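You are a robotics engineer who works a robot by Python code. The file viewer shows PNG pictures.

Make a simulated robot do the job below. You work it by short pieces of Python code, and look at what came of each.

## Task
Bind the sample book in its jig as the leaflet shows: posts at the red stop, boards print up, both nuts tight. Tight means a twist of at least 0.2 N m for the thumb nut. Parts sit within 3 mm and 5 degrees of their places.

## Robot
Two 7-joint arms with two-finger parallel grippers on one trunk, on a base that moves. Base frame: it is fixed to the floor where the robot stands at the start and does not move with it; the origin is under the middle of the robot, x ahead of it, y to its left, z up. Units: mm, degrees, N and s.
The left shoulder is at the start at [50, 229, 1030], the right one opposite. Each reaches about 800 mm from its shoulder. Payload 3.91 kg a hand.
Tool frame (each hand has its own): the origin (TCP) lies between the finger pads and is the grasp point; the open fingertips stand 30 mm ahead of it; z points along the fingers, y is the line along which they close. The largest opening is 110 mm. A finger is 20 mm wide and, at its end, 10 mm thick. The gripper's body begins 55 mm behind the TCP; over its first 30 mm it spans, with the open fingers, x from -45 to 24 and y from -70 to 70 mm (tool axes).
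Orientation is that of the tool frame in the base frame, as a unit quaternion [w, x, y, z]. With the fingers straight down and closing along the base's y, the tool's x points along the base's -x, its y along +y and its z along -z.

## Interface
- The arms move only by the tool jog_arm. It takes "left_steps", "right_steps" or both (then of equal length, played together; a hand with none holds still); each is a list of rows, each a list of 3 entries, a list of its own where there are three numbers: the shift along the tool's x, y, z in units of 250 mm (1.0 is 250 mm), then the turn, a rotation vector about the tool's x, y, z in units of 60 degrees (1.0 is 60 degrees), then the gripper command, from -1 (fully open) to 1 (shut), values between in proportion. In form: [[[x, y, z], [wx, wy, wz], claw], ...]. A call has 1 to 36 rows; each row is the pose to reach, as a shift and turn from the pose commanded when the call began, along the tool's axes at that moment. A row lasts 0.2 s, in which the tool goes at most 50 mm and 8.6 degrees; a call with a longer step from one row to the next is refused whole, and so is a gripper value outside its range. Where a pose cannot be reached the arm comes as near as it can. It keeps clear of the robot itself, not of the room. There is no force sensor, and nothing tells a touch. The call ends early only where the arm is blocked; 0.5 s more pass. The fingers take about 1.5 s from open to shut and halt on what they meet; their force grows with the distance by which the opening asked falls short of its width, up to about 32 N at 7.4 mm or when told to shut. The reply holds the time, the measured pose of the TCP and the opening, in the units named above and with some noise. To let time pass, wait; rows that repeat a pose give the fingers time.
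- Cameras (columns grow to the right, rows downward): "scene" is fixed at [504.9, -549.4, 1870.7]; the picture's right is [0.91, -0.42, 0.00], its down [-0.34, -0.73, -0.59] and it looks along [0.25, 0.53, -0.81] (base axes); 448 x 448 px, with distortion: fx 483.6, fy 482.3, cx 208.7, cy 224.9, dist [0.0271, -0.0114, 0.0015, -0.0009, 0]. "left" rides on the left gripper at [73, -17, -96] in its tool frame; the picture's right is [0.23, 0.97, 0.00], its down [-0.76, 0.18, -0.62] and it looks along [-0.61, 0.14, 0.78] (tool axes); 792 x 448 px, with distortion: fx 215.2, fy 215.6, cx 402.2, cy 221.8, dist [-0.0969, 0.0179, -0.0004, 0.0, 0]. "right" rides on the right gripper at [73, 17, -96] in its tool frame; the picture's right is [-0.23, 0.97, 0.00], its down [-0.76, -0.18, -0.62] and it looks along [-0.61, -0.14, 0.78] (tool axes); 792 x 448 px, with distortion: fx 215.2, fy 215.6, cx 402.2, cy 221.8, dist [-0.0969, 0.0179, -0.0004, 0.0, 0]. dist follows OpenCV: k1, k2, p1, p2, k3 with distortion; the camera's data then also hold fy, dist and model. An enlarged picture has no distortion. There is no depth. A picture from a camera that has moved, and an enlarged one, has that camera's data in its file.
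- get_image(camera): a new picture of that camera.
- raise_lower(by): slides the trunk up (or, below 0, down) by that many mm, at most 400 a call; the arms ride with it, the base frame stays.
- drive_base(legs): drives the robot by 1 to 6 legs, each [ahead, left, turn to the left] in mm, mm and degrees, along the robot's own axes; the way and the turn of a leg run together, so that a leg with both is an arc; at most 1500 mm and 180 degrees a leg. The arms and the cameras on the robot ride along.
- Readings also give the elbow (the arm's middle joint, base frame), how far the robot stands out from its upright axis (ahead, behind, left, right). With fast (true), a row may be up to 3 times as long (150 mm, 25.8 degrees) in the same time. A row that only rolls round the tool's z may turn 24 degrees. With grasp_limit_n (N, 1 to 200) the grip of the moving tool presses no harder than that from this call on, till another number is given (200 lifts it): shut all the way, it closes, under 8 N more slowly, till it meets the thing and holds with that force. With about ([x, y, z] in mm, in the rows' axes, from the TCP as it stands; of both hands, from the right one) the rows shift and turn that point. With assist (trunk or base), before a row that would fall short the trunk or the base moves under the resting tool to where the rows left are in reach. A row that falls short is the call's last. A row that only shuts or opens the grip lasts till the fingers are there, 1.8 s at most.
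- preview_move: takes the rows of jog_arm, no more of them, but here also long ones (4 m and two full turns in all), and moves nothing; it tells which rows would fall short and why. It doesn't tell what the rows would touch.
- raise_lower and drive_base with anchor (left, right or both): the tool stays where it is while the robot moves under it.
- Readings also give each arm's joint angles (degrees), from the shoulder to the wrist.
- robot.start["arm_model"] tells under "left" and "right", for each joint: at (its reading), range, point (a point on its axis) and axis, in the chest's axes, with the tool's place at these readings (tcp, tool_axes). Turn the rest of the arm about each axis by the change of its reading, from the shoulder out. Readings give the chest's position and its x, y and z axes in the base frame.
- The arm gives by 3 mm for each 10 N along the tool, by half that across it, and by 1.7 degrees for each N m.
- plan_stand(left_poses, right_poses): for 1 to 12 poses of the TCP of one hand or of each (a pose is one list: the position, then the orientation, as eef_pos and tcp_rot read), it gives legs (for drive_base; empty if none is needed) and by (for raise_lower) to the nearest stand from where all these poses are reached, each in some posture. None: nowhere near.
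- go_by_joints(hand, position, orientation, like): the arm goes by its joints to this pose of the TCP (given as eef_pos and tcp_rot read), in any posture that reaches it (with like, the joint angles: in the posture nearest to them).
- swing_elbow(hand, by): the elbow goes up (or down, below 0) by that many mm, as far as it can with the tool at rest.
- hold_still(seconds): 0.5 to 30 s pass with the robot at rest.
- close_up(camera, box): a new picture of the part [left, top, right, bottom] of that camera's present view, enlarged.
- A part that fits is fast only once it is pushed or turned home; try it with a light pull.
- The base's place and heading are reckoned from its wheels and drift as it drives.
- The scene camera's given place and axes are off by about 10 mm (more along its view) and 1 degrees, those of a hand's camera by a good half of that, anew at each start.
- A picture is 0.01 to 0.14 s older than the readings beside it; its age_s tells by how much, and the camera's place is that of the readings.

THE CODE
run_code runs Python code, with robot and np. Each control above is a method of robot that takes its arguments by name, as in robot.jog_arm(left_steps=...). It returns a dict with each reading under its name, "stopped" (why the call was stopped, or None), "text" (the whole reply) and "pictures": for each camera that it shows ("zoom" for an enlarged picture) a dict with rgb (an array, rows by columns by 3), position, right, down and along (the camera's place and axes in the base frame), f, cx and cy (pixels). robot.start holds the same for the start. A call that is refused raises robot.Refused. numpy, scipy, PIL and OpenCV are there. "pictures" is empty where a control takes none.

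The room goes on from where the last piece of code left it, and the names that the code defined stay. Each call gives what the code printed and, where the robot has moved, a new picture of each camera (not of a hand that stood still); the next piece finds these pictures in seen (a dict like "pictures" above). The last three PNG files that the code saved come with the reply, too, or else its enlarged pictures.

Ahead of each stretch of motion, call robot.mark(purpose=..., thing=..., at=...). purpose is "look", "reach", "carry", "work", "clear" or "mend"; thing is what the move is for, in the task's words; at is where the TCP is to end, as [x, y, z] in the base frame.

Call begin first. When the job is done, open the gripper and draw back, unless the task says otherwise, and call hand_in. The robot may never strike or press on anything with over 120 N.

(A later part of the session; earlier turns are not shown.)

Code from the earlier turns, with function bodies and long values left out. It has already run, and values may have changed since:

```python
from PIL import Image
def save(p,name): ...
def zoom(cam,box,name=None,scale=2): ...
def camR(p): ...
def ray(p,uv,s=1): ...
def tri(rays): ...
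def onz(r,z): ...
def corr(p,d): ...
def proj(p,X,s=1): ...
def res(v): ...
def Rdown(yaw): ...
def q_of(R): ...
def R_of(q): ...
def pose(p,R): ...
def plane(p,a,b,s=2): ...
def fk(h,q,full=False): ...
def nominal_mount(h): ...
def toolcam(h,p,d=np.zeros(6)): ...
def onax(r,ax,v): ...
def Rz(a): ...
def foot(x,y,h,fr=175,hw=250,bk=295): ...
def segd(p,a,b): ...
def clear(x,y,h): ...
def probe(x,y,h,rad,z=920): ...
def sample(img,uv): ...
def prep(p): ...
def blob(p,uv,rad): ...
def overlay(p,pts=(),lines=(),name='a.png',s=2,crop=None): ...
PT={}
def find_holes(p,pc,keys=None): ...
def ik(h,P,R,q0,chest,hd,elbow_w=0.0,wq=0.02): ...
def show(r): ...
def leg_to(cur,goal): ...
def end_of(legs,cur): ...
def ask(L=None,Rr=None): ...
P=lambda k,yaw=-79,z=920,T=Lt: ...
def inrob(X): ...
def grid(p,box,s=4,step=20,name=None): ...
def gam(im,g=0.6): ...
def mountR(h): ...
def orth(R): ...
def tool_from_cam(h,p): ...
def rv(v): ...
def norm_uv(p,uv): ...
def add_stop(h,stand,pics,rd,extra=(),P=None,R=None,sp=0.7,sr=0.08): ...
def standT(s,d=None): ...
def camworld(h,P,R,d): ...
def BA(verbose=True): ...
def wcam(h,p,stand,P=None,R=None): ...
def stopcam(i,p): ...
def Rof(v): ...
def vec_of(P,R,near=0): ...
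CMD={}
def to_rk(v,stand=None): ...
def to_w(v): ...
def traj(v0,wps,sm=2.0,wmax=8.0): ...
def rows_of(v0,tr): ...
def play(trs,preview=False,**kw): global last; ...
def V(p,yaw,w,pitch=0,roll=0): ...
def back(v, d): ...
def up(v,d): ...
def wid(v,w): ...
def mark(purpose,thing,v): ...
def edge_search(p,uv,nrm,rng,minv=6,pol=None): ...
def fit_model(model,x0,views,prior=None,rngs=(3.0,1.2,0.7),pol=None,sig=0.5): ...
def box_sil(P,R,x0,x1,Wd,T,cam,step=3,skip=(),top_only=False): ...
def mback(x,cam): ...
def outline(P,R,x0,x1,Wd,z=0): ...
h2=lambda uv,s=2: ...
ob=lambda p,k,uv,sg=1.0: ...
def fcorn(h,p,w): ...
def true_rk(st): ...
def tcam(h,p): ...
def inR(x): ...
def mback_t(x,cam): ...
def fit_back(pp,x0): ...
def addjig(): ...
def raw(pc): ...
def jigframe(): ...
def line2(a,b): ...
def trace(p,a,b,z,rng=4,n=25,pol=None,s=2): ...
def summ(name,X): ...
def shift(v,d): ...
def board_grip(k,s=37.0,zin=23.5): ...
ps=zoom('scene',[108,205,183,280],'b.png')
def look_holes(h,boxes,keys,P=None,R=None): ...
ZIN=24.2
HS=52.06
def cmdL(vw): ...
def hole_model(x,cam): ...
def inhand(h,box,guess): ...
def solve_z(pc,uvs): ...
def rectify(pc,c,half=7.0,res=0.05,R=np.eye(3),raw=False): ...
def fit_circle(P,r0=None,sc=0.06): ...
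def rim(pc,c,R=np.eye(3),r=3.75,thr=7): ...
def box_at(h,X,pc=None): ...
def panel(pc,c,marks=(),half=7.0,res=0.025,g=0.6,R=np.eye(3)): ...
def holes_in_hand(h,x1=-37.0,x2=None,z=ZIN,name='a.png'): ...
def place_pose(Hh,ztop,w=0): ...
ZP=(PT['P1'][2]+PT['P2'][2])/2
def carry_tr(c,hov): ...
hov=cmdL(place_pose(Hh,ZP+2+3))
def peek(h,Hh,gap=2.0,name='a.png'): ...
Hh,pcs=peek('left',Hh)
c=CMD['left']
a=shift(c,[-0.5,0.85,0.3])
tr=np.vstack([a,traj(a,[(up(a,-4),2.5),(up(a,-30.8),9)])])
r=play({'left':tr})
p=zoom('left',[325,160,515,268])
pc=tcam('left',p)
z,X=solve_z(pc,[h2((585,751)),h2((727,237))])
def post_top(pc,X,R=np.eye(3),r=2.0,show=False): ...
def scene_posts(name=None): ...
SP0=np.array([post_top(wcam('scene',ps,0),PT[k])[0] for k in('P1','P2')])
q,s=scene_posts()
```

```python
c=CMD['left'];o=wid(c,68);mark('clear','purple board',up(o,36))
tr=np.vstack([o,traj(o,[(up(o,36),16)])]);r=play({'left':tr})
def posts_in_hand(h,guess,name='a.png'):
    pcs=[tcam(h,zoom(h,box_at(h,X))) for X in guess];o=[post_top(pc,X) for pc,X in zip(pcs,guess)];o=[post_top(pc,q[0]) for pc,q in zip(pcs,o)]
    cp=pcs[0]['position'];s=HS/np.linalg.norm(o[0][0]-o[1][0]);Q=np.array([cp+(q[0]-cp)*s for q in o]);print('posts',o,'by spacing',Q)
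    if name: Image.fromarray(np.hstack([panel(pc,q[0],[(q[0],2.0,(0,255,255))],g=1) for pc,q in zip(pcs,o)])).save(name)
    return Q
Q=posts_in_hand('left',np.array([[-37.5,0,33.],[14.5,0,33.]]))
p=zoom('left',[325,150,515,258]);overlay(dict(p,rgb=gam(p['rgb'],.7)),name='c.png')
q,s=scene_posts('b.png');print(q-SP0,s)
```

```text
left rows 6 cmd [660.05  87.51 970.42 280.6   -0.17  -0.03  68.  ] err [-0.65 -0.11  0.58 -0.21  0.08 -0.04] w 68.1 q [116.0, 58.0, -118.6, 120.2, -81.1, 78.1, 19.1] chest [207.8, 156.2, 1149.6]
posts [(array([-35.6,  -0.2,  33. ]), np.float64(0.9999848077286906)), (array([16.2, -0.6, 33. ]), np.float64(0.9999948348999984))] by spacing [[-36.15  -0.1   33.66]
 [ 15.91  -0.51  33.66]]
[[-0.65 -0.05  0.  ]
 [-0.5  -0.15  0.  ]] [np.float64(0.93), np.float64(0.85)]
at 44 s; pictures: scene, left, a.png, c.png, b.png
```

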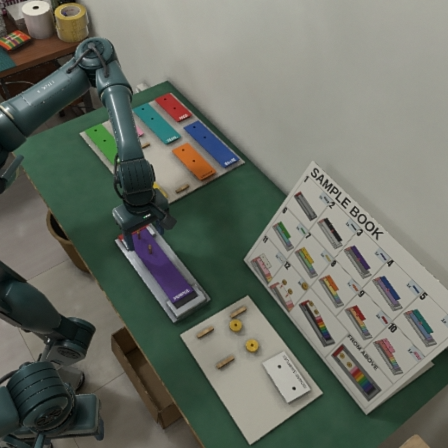

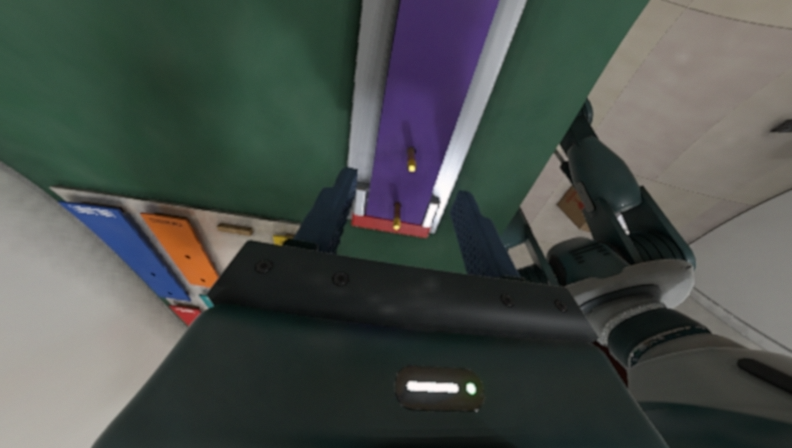

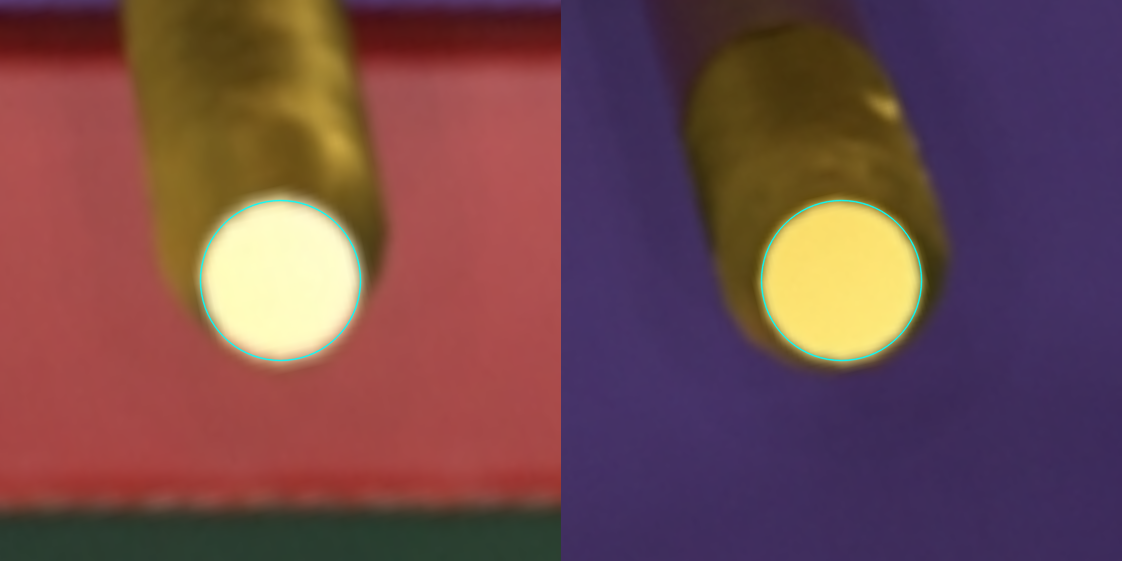

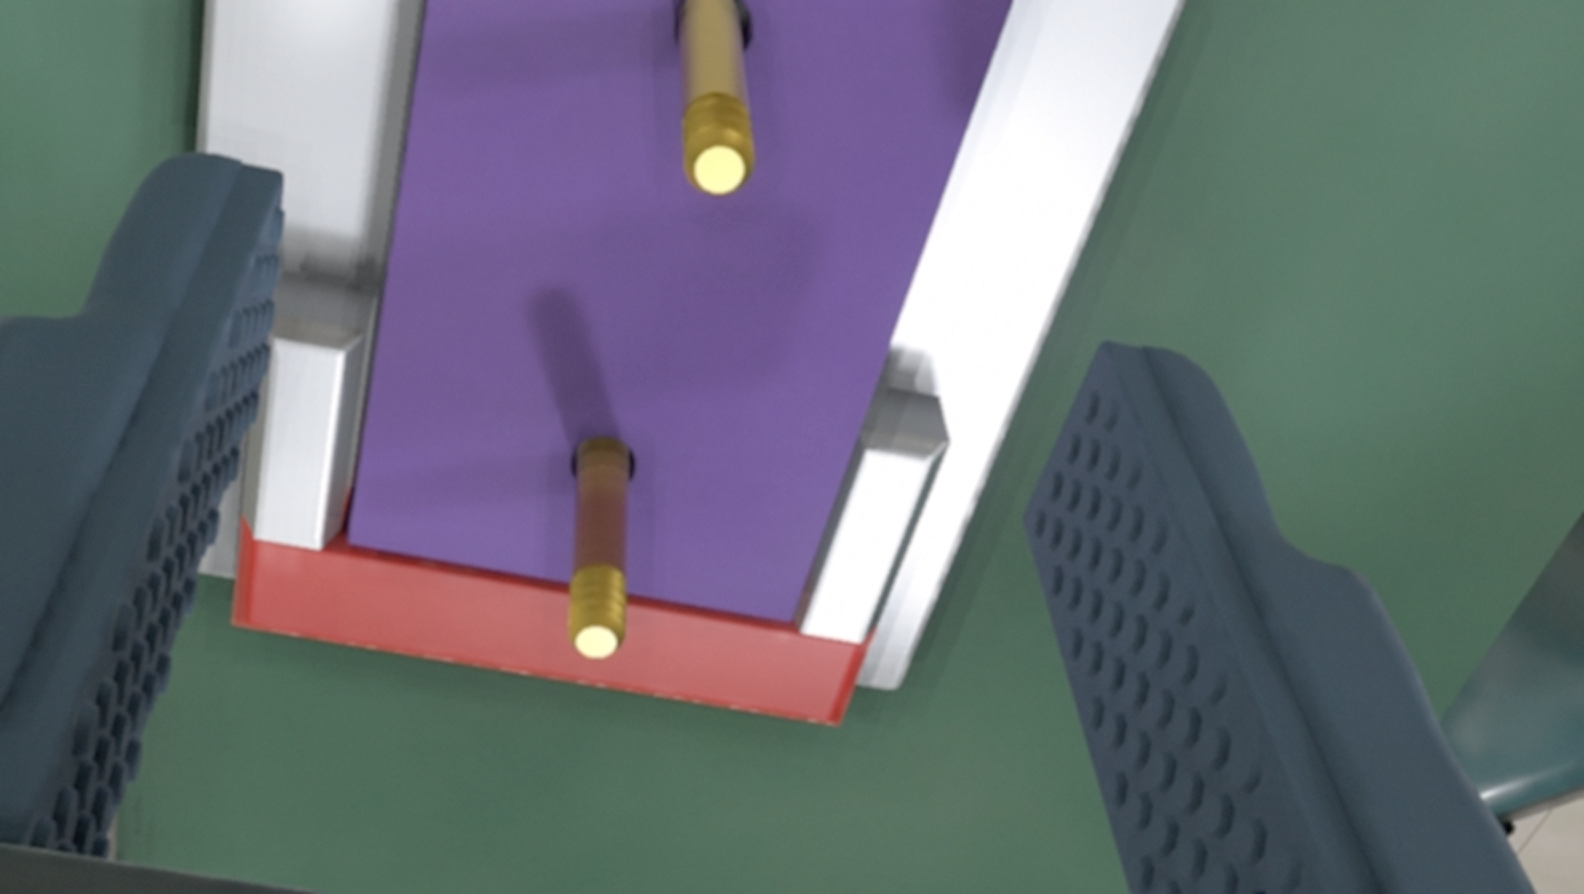

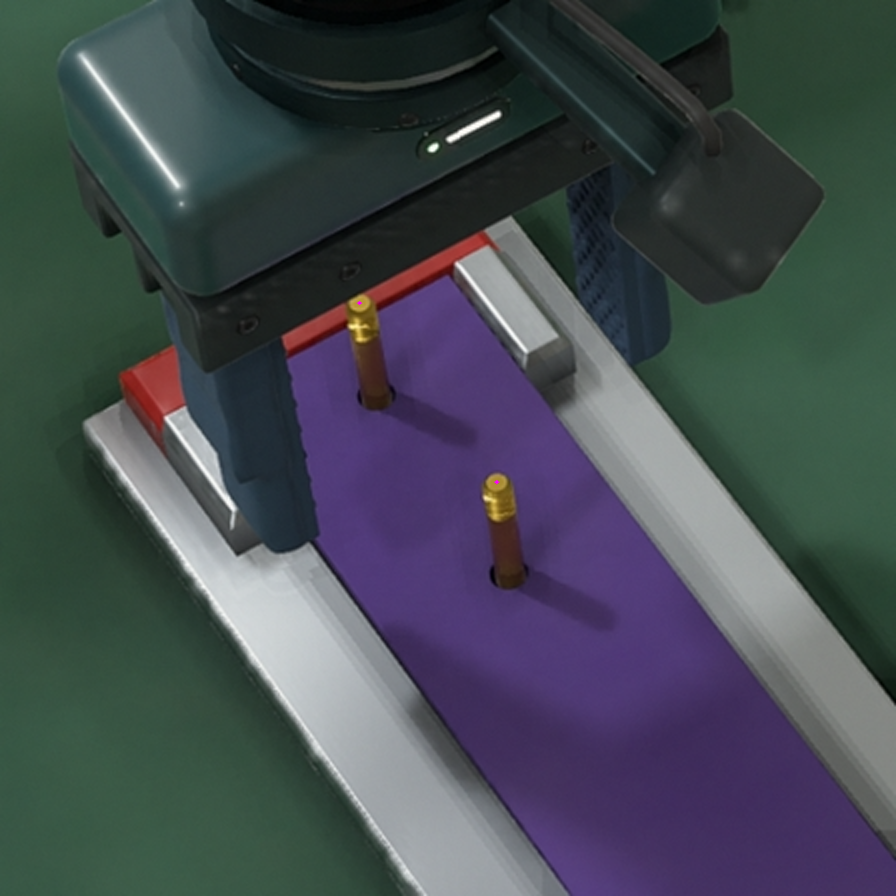

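```python
P0=np.array([PT['P1'],PT['P2']]);bias=np.array([-0.8,0.6,0])
def update_posts(name='b.png'):
    q,s=scene_posts(name);print('posts moved',(q-SP0)[:,:2].tolist() and np.round(q-SP0,2)[:,:2].tolist(),s)
    if min(s)>0.6:
        PT['P1'],PT['P2']=P0+q-SP0
def peek2(h,Hh,gap=1.7,name='a.png'):
    H2_,pcs,out=holes_in_hand(h,Hh[0][0],Hh[1][0],Hh[:,2].mean(),None);ims=[];res=[]
    a=np.linspace(0,2*np.pi,60,endpoint=False);d=np.stack([np.cos(a),np.sin(a),0*a],1);g=np.arange(-2.5,2.51,0.05);O=np.stack(np.meshgrid(g,g,[0.]),-1).reshape(-1,3)
    for pc,q in zip(pcs,H2_):
        c=q+[0,0,3+gap];o=pc['position'];img=prep(pc);img=(img[...,:1]+img[...,1:2]).repeat(3,2)
        def vis(X): return np.all([np.linalg.norm((o+(X-o)*((zz-o[2])/(X[...,2:]-o[2])))[...,:2]-q[:2],axis=-1)<3.55 for zz in(q[2],q[2]+3)],0)
        Xi=c+O[:,None]+d*1.75;Xo=c+O[:,None]+d*2.25;f=lambda X:sample(img,proj(pc,X.reshape(-1,3)))[:,0].reshape(len(O),-1)
        s=(np.tanh((f(Xi)-f(Xo))/90)*(vis(Xi)&vis(Xo))).mean(1);b=O[s.argmax()];res.append(b);print('post-hole',b[:2],round(s.max(),2))
        ims.append(panel(pc,c,[(c,0.05,(0,255,255)),(c+b,2.0,(255,0,255))],g=0.8))
    Image.fromarray(np.hstack(ims)).save(name);return H2_,np.array(res)
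def fetch(k):
    global Hh,dv
    G=cmdL(board_grip(k,zin=ZIN));c=CMD['left'];mark('reach',k+' board',G)
    mid=c+0.25*(G-c);mid[2]=988;mid[6]=68;A=up(G,36);w=[(mid,42),(A,44),(G,13)]
    if c[2]<968: w=[(wid(np.r_[c[:2],976,c[3:]],68),20)]+w
    tr=np.vstack([traj(c,w),wid(G,0)]);r=play({'left':tr},grasp_limit_n=15)
    if r['stopped'] or abs(r['left_width']-54.5)>0.8: print('CHECK');return
    Hh,_,_=holes_in_hand('left',name=None);update_posts()
    if np.abs(Hh-[[-37,0,ZIN],[15,0,ZIN]]).max()>2.2: print('CHECK');return
    hov=shift(cmdL(place_pose(Hh,ZP+2+3)),bias);mark('carry',k+' board onto the posts',up(hov,-25))
    r=play({'left':carry_tr(CMD['left'],hov)})
    Hh,dv=peek2('left',Hh)
fetch('blue')
```

```text
left rows 16 cmd [942.62 402.65 920.19 281.8   -0.17  -0.03   0.  ] err [-1.12  0.05  0.81  0.13 -0.14  0.22] w 54.1 q [103.7, 77.5, -118.7, 55.4, -79.1, 79.2, -61.3] chest [206.5, 156.5, 1154.0]
holes at z0 [-36.42   0.04  24.2 ] [15.61 -0.17 24.2 ] r [np.float64(3.86), np.float64(3.81)] e [np.float64(0.026), np.float64(0.029)] | by spacing [-36.49   0.05  24.28] [15.57 -0.15 24.28]
posts moved [[-0.65, -0.15], [-0.45, -0.15]] [np.float64(0.92), np.float64(0.97)]
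left rows 17 cmd [659.76  88.16 965.71 280.61  -0.17  -0.03   0.  ] err [ 0.24 -2.66 -0.81 -0.06  0.17  0.03] w 54.0 q [112.4, 58.4, -115.7, 120.2, -83.0, 78.8, 19.7] chest [206.8, 156.2, 1150.2]
holes at z0 [-36.35   0.01  24.28] [15.68 -0.16 24.28] r [np.float64(3.87), np.float64(3.8)] e [np.float64(0.033), np.float64(0.032)] | by spacing [-36.41   0.02  24.34] [15.65 -0.15 24.34]
post-hole [-2.2  -0.55] 0.56
post-hole [-1.7 -0.6] 0.81
at 52 s; pictures: scene, left, b.png, a.png
```

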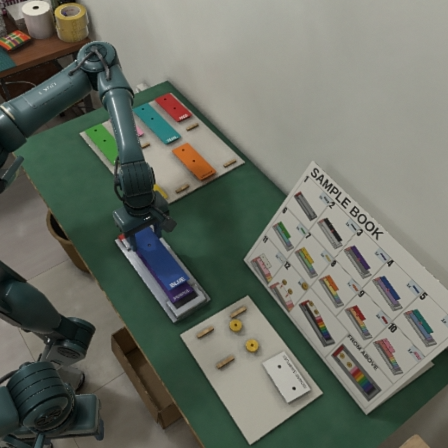

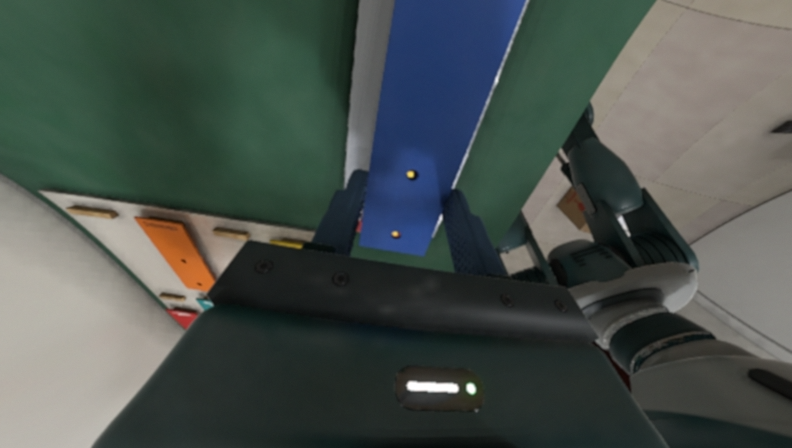

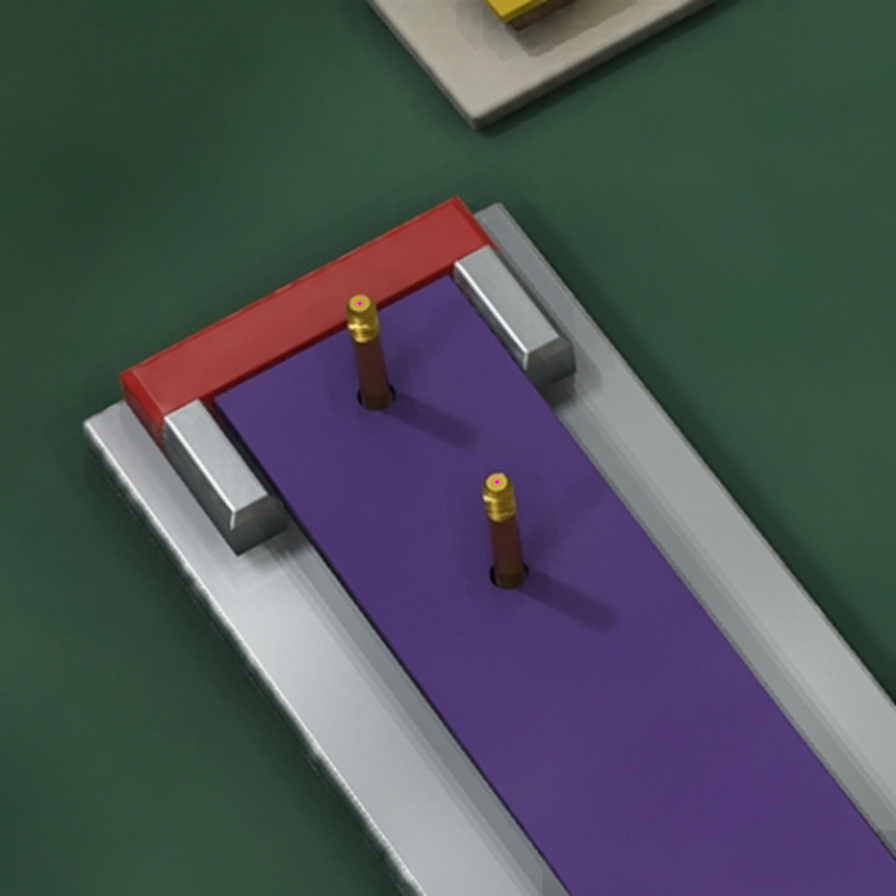

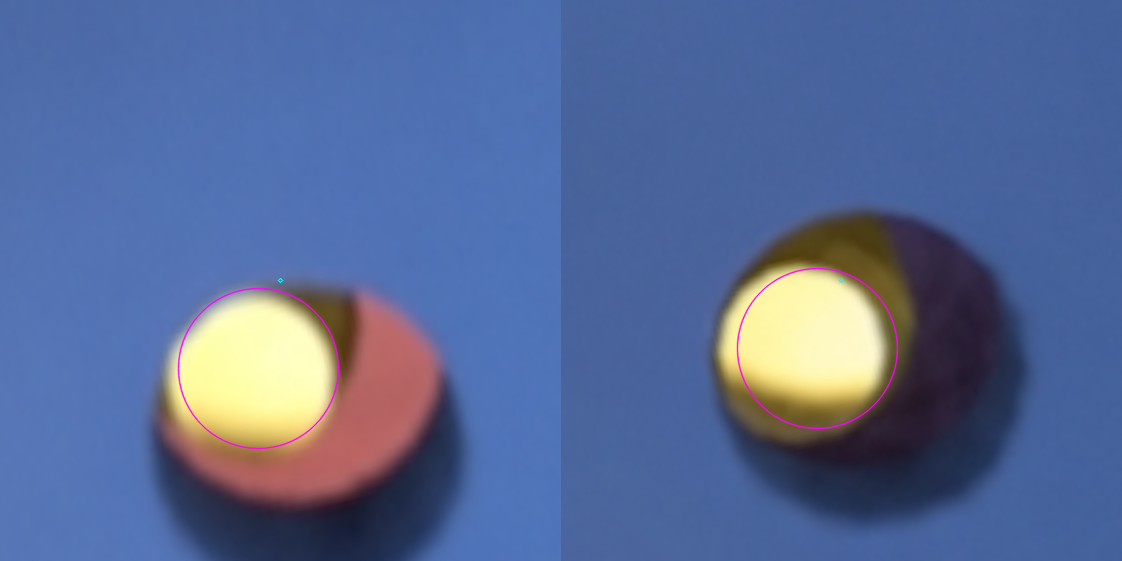

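```python
def start_on(h,d,depth=6.0):
    global ZH
    c=CMD[h];ZH=c[2];a=shift(c,[d[0],d[1],0]);r=play({h:np.vstack([a,traj(a,[(up(a,-depth),2.5)])])})
    ims=[];ok=True;Q=[];Hn=[]
    for X in Hh:
        pc=tcam(h,zoom(h,box_at(h,X)));q,s=post_top(pc,X+[0,0,4-depth]);Q.append(q);print('post',np.round(q-X,2),round(s,2));ok&=s>0.6
        ims.append(panel(pc,X,[(X,3.8,(0,255,255))],g=0.8))
    Image.fromarray(np.hstack(ims)).save('c.png');return ok
print(start_on('left',[-1.1,-0.85]))
```

```text
left rows 6 cmd [660.39  89.39 959.71 280.61  -0.17  -0.03   0.  ] err [-0.29 -0.59 -0.91 -0.06  0.17  0.03] w 54.0 q [111.8, 58.8, -116.0, 120.3, -83.7, 78.4, 19.6] chest [206.7, 156.2, 1150.2]
post [ 1.3   0.35 -2.  ] 1.0
post [ 1.1  0.1 -2. ] 1.0
True
at 54 s; pictures: scene, left, c.png
```

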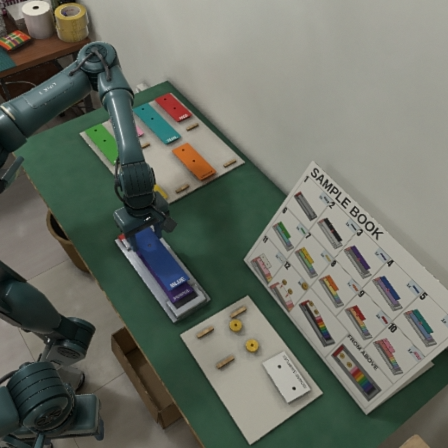

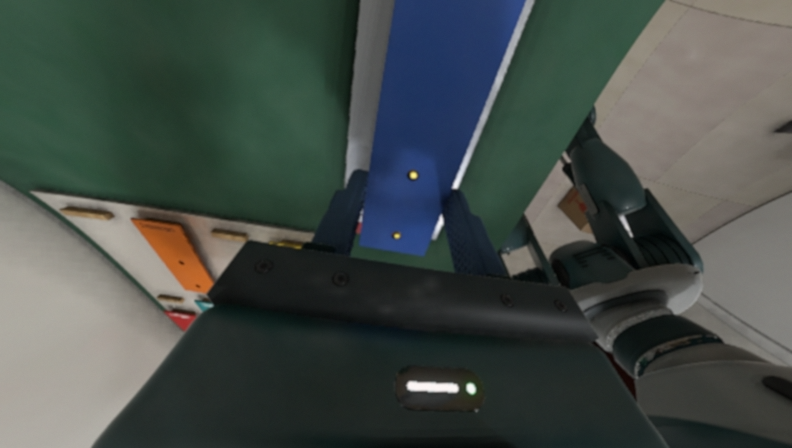

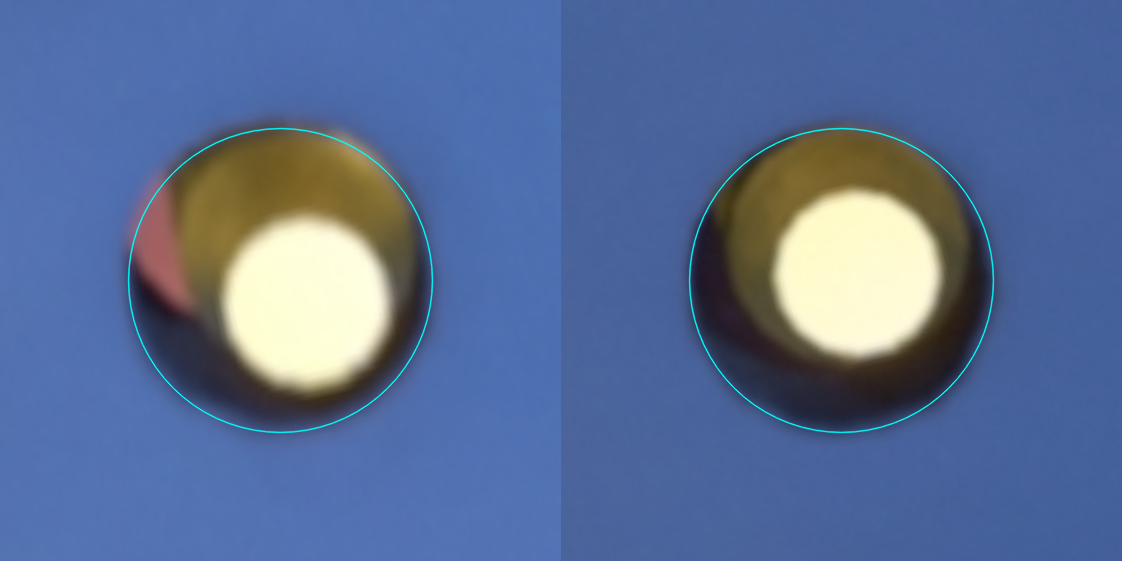

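```python
def finish(h,k,n,d=(0,0)):
    c=CMD[h];a=shift(c,[d[0],d[1],0]);a[2]=909.7+3*n+Hh[:,2].mean()
    r=play({h:traj(c,[(a,9)])})
    o=wid(CMD[h],68);mark('clear',k+' board',up(o,35));play({h:o[None]})
finish('left','blue',1,(0.4,0.1))
bias=np.array([-1.0,0.3,0])
fetch('teal')
```

```text
left rows 5 cmd [660.36  88.98 937.04 280.61  -0.17  -0.03   0.  ] err [-0.46 -1.08  0.16 -0.06  0.17  0.03] w 54.0 q [108.9, 58.6, -117.1, 120.3, -86.7, 75.8, 20.2] chest [206.9, 156.1, 1150.1]
left rows 1 cmd [660.36  88.98 937.04 280.61  -0.17  -0.03  68.  ] err [-0.46 -0.98  0.16 -0.06  0.17  0.03] w 68.1 q [108.9, 58.6, -117.1, 120.3, -86.7, 75.8, 20.2] chest [206.7, 156.2, 1150.2]
left rows 19 cmd [832.21 536.89 920.19 281.83  -0.17  -0.03   0.  ] err [-0.91 -2.29  0.81  0.19  0.08 -0.04] w 54.3 q [121.9, 110.3, -114.8, 78.0, -101.6, 93.2, -67.6] chest [207.4, 156.8, 1152.8]
holes at z0 [-39.11   0.32  24.2 ] [13.3  -0.11 24.2 ] r [np.float64(3.85), np.float64(3.8)] e [np.float64(0.022), np.float64(0.025)] | by spacing [-38.34   0.19  23.36] [13.71 -0.24 23.36]
posts moved [[-0.4, 0.65], [-0.4, 0.5]] [np.float64(0.96), np.float64(0.97)]
left rows 18 cmd [660.43  87.3  964.79 280.12  -0.17  -0.03   0.  ] err [-0.03 -0.7   0.21  0.02 -0.06  0.13] w 54.3 q [109.8, 58.8, -112.3, 119.9, -83.6, 80.8, 19.5] chest [207.3, 155.8, 1150.0]
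holes at z0 [-38.45   0.21  23.36] [13.73 -0.23 23.36] r [np.float64(3.9), np.float64(3.81)] e [np.float64(0.047), np.float64(0.033)] | by spacing [-38.2    0.17  23.08] [13.86 -0.28 23.08]
post-hole [ 0.25 -1.  ] 0.2
post-hole [-0.8 -1.1] 0.55
at 65 s; pictures: scene, left, b.png, a.png
```

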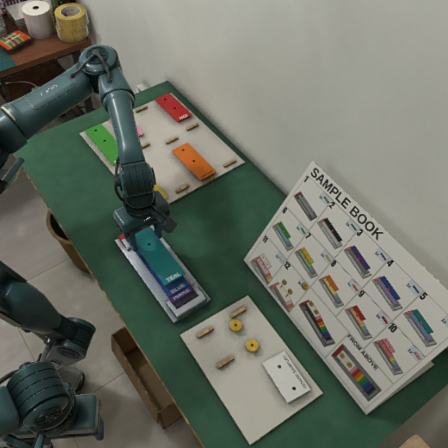

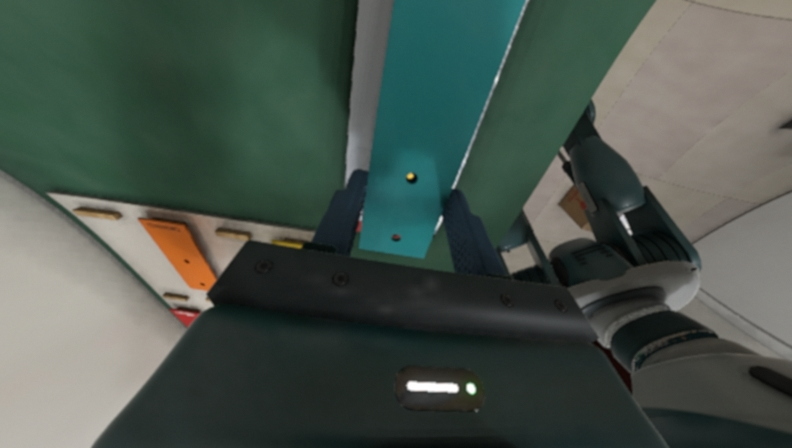

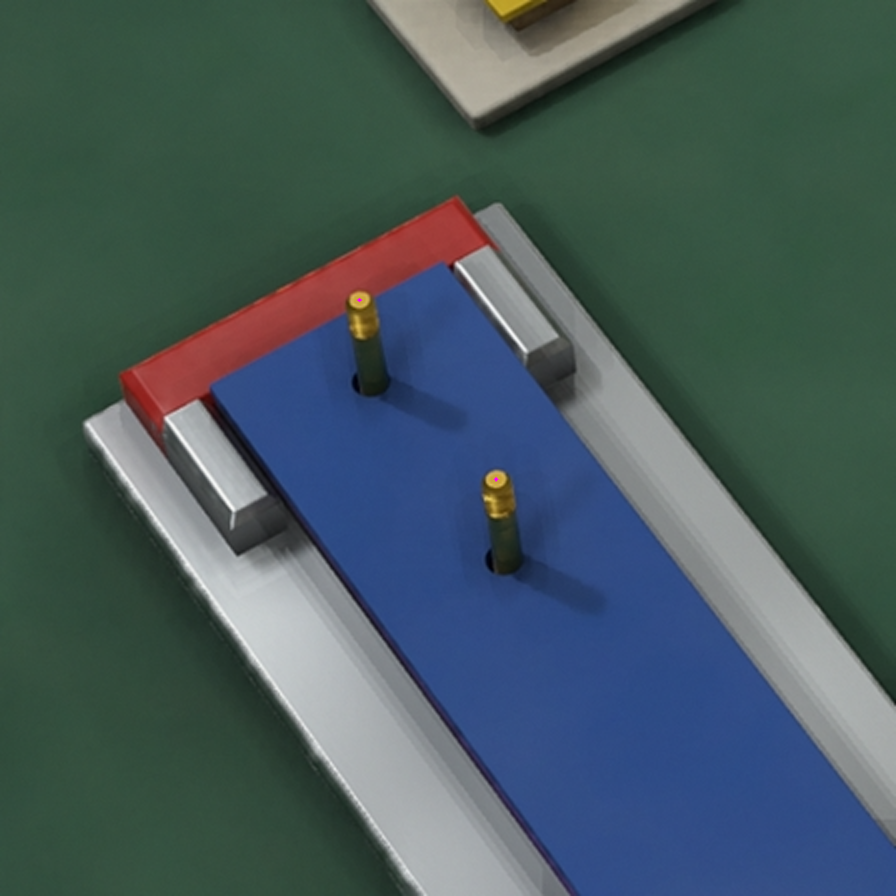

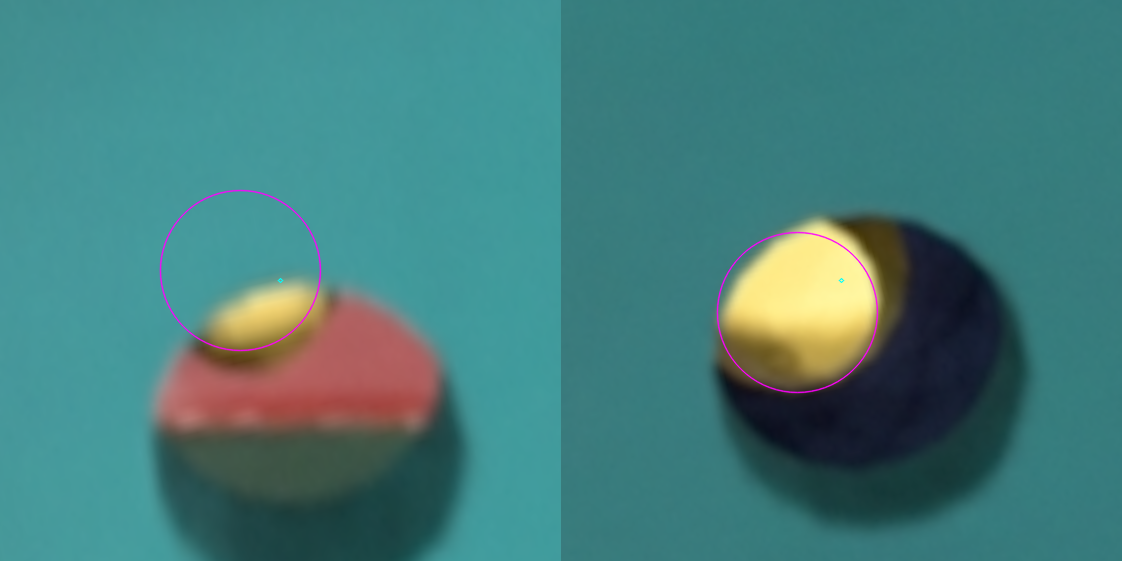

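```python
ok=start_on('left',[-0.15,-0.6],6.5)
if ok:
    finish('left','teal',2)
    bias=np.array([-1.2,-0.3,0])
    fetch('green')
```

```text
left rows 6 cmd [661.    87.56 958.29 280.12  -0.17  -0.03   0.  ] err [ 0.1  -1.86  1.21 -0.14 -0.07  0.13] w 54.3 q [109.1, 58.9, -112.6, 119.8, -84.4, 80.2, 19.3] chest [207.4, 155.8, 1150.0]
post [ 1.75  0.55 -2.5 ] 1.0
post [ 0.85  0.3  -2.5 ] 1.0
left rows 5 cmd [661.    87.56 938.78 280.12  -0.17  -0.03   0.  ] err [ 0.1  -1.96 -0.78  0.02 -0.06  0.13] w 54.3 q [106.5, 58.5, -113.6, 119.6, -87.0, 77.8, 19.9] chest [207.3, 155.8, 1150.0]
left rows 1 cmd [661.    87.56 938.78 280.12  -0.17  -0.03  68.  ] err [ 0.1  -1.76 -0.88  0.02 -0.06  0.13] w 68.3 q [106.5, 58.5, -113.6, 119.6, -87.0, 77.8, 19.9] chest [207.3, 155.8, 1150.0]
left rows 18 cmd [675.6  503.76 920.18 281.87  -0.17  -0.03   0.  ] err [ 0.6  -1.96 -0.28  0.06  0.08 -0.04] w 54.3 q [100.7, 135.2, -101.0, 117.4, -98.4, 90.5, -54.4] chest [206.6, 155.3, 1152.5]
holes at z0 [-38.05   0.09  24.2 ] [14.42 -0.01 24.2 ] r [np.float64(3.85), np.float64(3.83)] e [np.float64(0.028), np.float64(0.034)] | by spacing [-37.17  -0.07  23.23] [14.89 -0.16 23.23]
posts moved [[-0.75, 0.5], [-0.7, 0.45]] [np.float64(0.97), np.float64(0.96)]
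left rows 17 cmd [660.45  88.66 964.66 280.56  -0.17  -0.03   0.  ] err [-0.45 -0.26  1.34 -0.01  0.02  0.21] w 54.3 q [96.2, 60.9, -96.3, 120.4, -88.0, 87.9, 20.6] chest [207.2, 155.9, 1152.2]
holes at z0 [-37.09  -0.05  23.23] [14.89 -0.11 23.23] r [np.float64(3.85), np.float64(3.81)] e [np.float64(0.044), np.float64(0.037)] | by spacing [-37.26  -0.03  23.42] [14.8  -0.08 23.42]
post-hole [-1.15  1.1 ] 0.2
post-hole [ 0.35 -0.45] 0.31
at 77 s; pictures: scene, c.png, b.png, a.png
```

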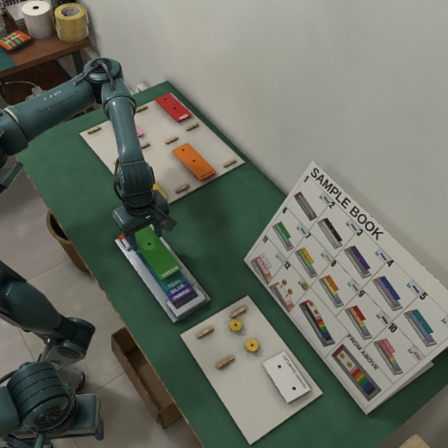

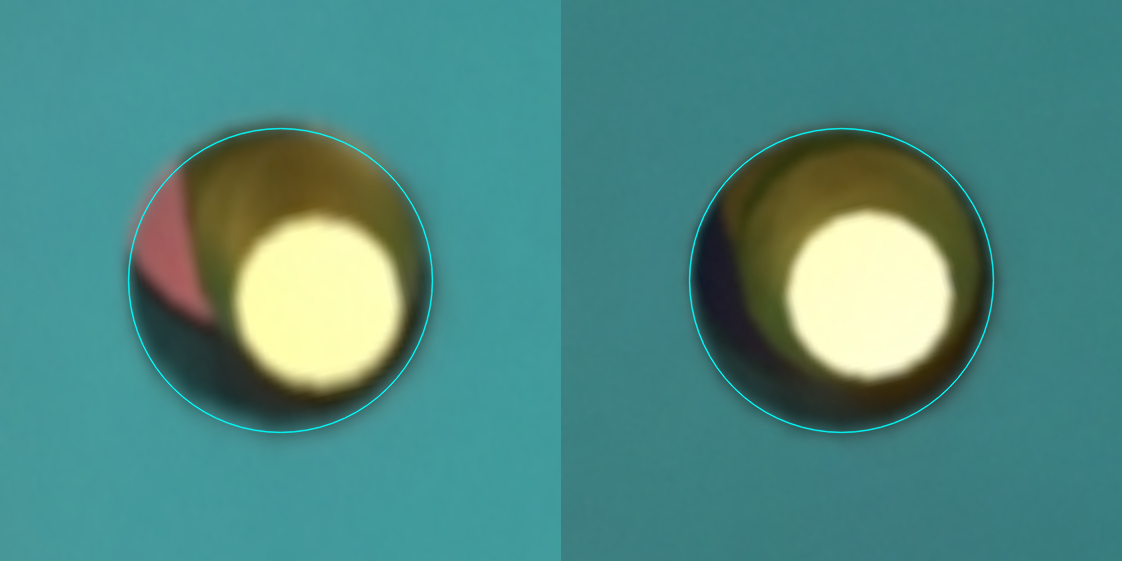

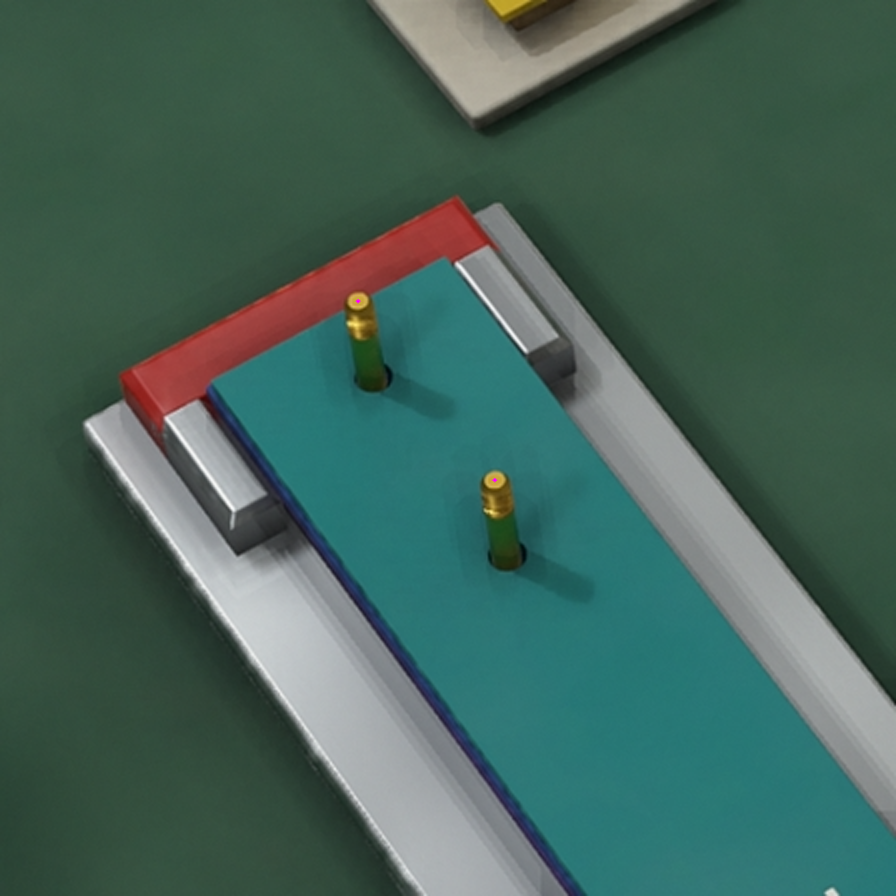

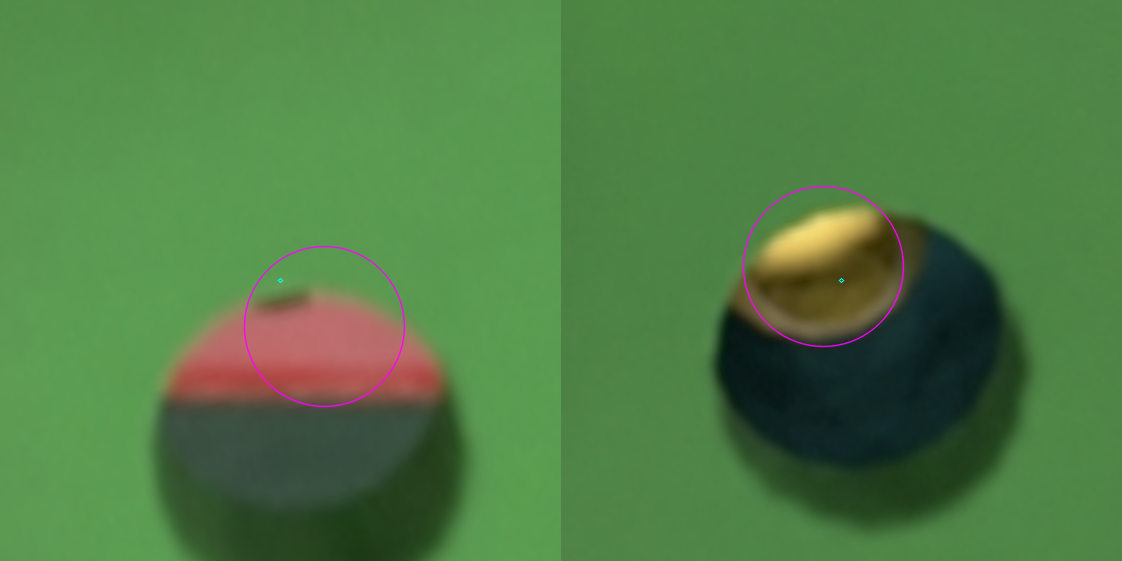

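```python
ok=start_on('left',[0.1,0],7)
if ok:
    finish('left','green',3)
    bias=np.array([-0.9,-0.3,0])
    fetch('yellow')
```

```text
left rows 6 cmd [660.46  88.56 957.66 280.56  -0.17  -0.03   0.  ] err [-0.86 -1.26  0.04 -0.09 -0.06  0.13] w 54.3 q [95.2, 60.9, -96.7, 120.4, -89.1, 87.1, 20.6] chest [207.2, 155.9, 1152.2]
post [ 1.   -0.25 -3.  ] 1.0
post [ 0.7  -0.55 -3.  ] 1.0
left rows 4 cmd [660.46  88.56 942.12 280.56  -0.17  -0.03   0.  ] err [-1.06 -1.56 -0.62 -0.09 -0.06  0.13] w 54.3 q [93.2, 60.8, -97.6, 120.2, -91.2, 85.3, 20.7] chest [207.2, 155.9, 1152.2]
left rows 1 cmd [660.46  88.56 942.12 280.56  -0.17  -0.03  68.  ] err [-1.06 -1.56 -0.62 -0.09 -0.06  0.13] w 68.2 q [93.2, 60.8, -97.6, 120.2, -91.2, 85.3, 20.7] chest [207.2, 155.9, 1152.2]
left rows 13 cmd [719.49 313.09 920.2  281.87  -0.17  -0.03   0.  ] err [ 0.91 -2.89  1.2  -0.18  0.11  0.28] w 54.5 q [94.1, 102.9, -101.2, 122.7, -94.9, 84.7, -17.3] chest [206.9, 154.6, 1148.0]
holes at z0 [-38.45  -0.08  24.2 ] [13.56 -0.11 24.2 ] r [np.float64(3.84), np.float64(3.81)] e [np.float64(0.023), np.float64(0.026)] | by spacing [-38.55  -0.07  24.3 ] [13.51 -0.09 24.3 ]
posts moved [[-0.75, 0.45], [-0.7, 0.4]] [np.float64(0.94), np.float64(0.97)]
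left rows 12 cmd [660.81  86.97 965.73 280.64  -0.17  -0.03   0.  ] err [ 1.19 -2.07  0.07  0.07 -0.06  0.13] w 54.5 q [95.6, 60.5, -95.8, 119.8, -88.0, 88.1, 20.5] chest [206.6, 156.9, 1151.6]
holes at z0 [-38.53  -0.06  24.3 ] [13.5  -0.09 24.3 ] r [np.float64(3.84), np.float64(3.83)] e [np.float64(0.021), np.float64(0.021)] | by spacing [-38.58  -0.05  24.36] [13.48 -0.09 24.36]
post-hole [-2.5 -0.6] 0.15
post-hole [-0.9  0.7] 0.77
at 87 s; pictures: scene, c.png, b.png, a.png
```

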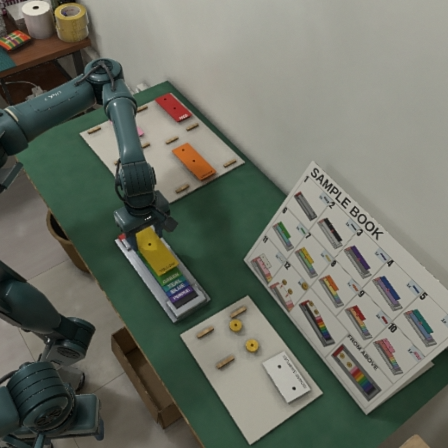

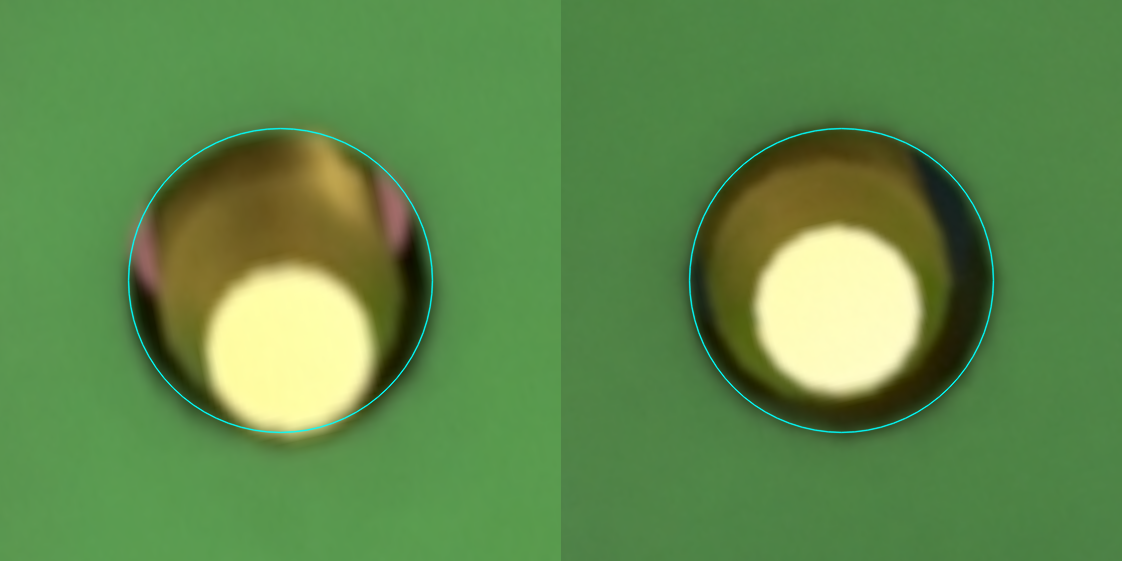

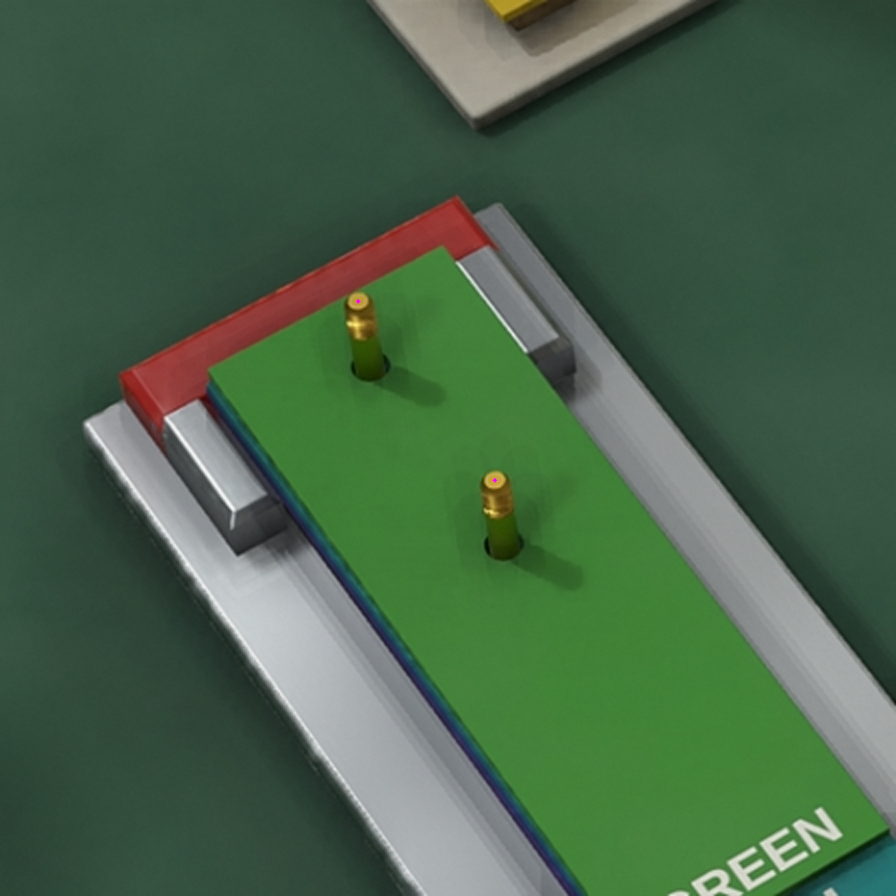

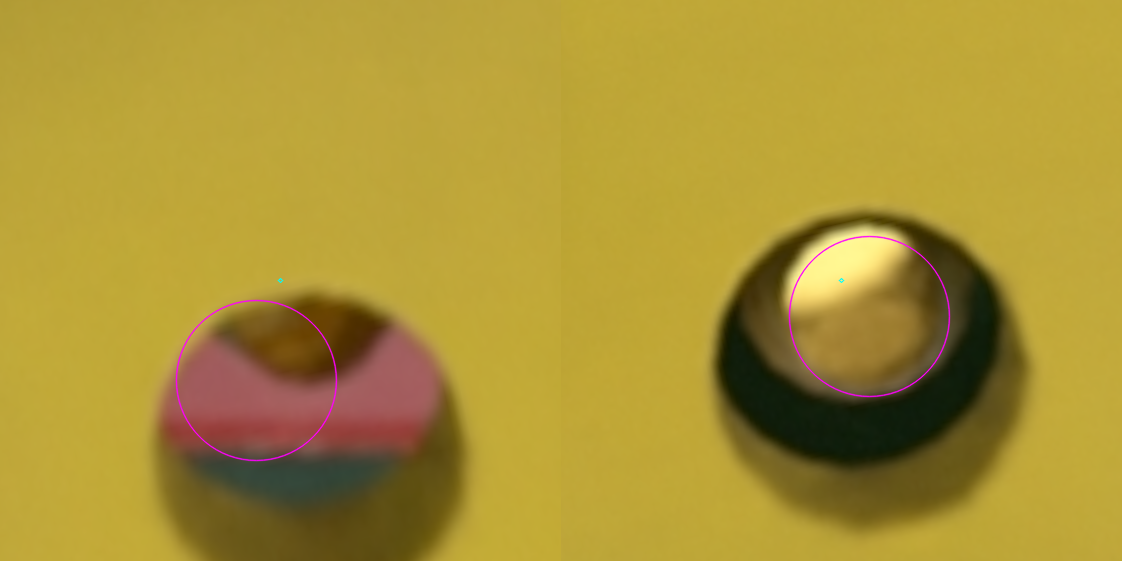

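```python
ok=start_on('left',[-0.25,0.15],6.5)
if ok:
    finish('left','yellow',4)
    bias=np.array([-1.1,-0.2,0])
    fetch('orange')
```

```text
left rows 6 cmd [660.61  87.19 959.23 280.64  -0.17  -0.03   0.  ] err [-0.31 -1.19  0.67  0.07 -0.23  0.15] w 54.5 q [94.7, 60.6, -96.2, 120.0, -89.0, 87.3, 20.7] chest [206.6, 156.9, 1151.6]
post [-0.05  0.05 -2.5 ] 1.0
post [ 0.   -0.15 -2.5 ] 1.0
left rows 4 cmd [660.61  87.19 946.06 280.64  -0.17  -0.03   0.  ] err [ 0.39 -1.59 -1.06  0.07 -0.23  0.15] w 54.5 q [93.1, 60.5, -96.9, 119.8, -90.7, 85.9, 20.7] chest [206.6, 156.9, 1151.6]
left rows 1 cmd [660.61  87.19 946.06 280.64  -0.17  -0.03  68.  ] err [ 0.39 -1.69 -1.06  0.07 -0.23  0.15] w 68.2 q [93.1, 60.5, -96.9, 119.8, -90.7, 85.9, 20.7] chest [206.5, 156.9, 1151.6]
left rows 15 cmd [876.25 329.18 920.2  281.88  -0.17  -0.03   0.  ] err [ 0.25 -2.68 -0.3   0.04  0.08 -0.04] w 54.0 q [85.4, 84.6, -92.5, 82.5, -89.6, 83.0, -39.4] chest [206.5, 156.9, 1151.6]
holes at z0 [-38.68  -0.04  24.2 ] [13.58 -0.08 24.2 ] r [np.float64(3.84), np.float64(3.78)] e [np.float64(0.023), np.float64(0.037)] | by spacing [-38.26  -0.11  23.73] [13.8  -0.15 23.73]
posts moved [[-0.8, 0.3], [-0.75, 0.2]] [np.float64(0.8), np.float64(0.8)]
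left rows 14 cmd [660.51  87.25 965.16 280.61  -0.17  -0.03   0.  ] err [-1.81 -0.65  1.04 -0.06  0.01  0.04] w 54.0 q [88.3, 60.9, -87.2, 120.3, -90.1, 91.7, 20.7] chest [206.5, 156.9, 1151.6]
holes at z0 [-38.29  -0.07  23.73] [13.77 -0.15 23.73] r [np.float64(3.87), np.float64(3.81)] e [np.float64(0.032), np.float64(0.042)] | by spacing [-38.29  -0.07  23.74] [13.77 -0.15 23.74]
post-hole [-1.05  1.2 ] 0.18
post-hole [ 0.65 -1.2 ] 0.42
at 97 s; pictures: scene, c.png, b.png, a.png
```

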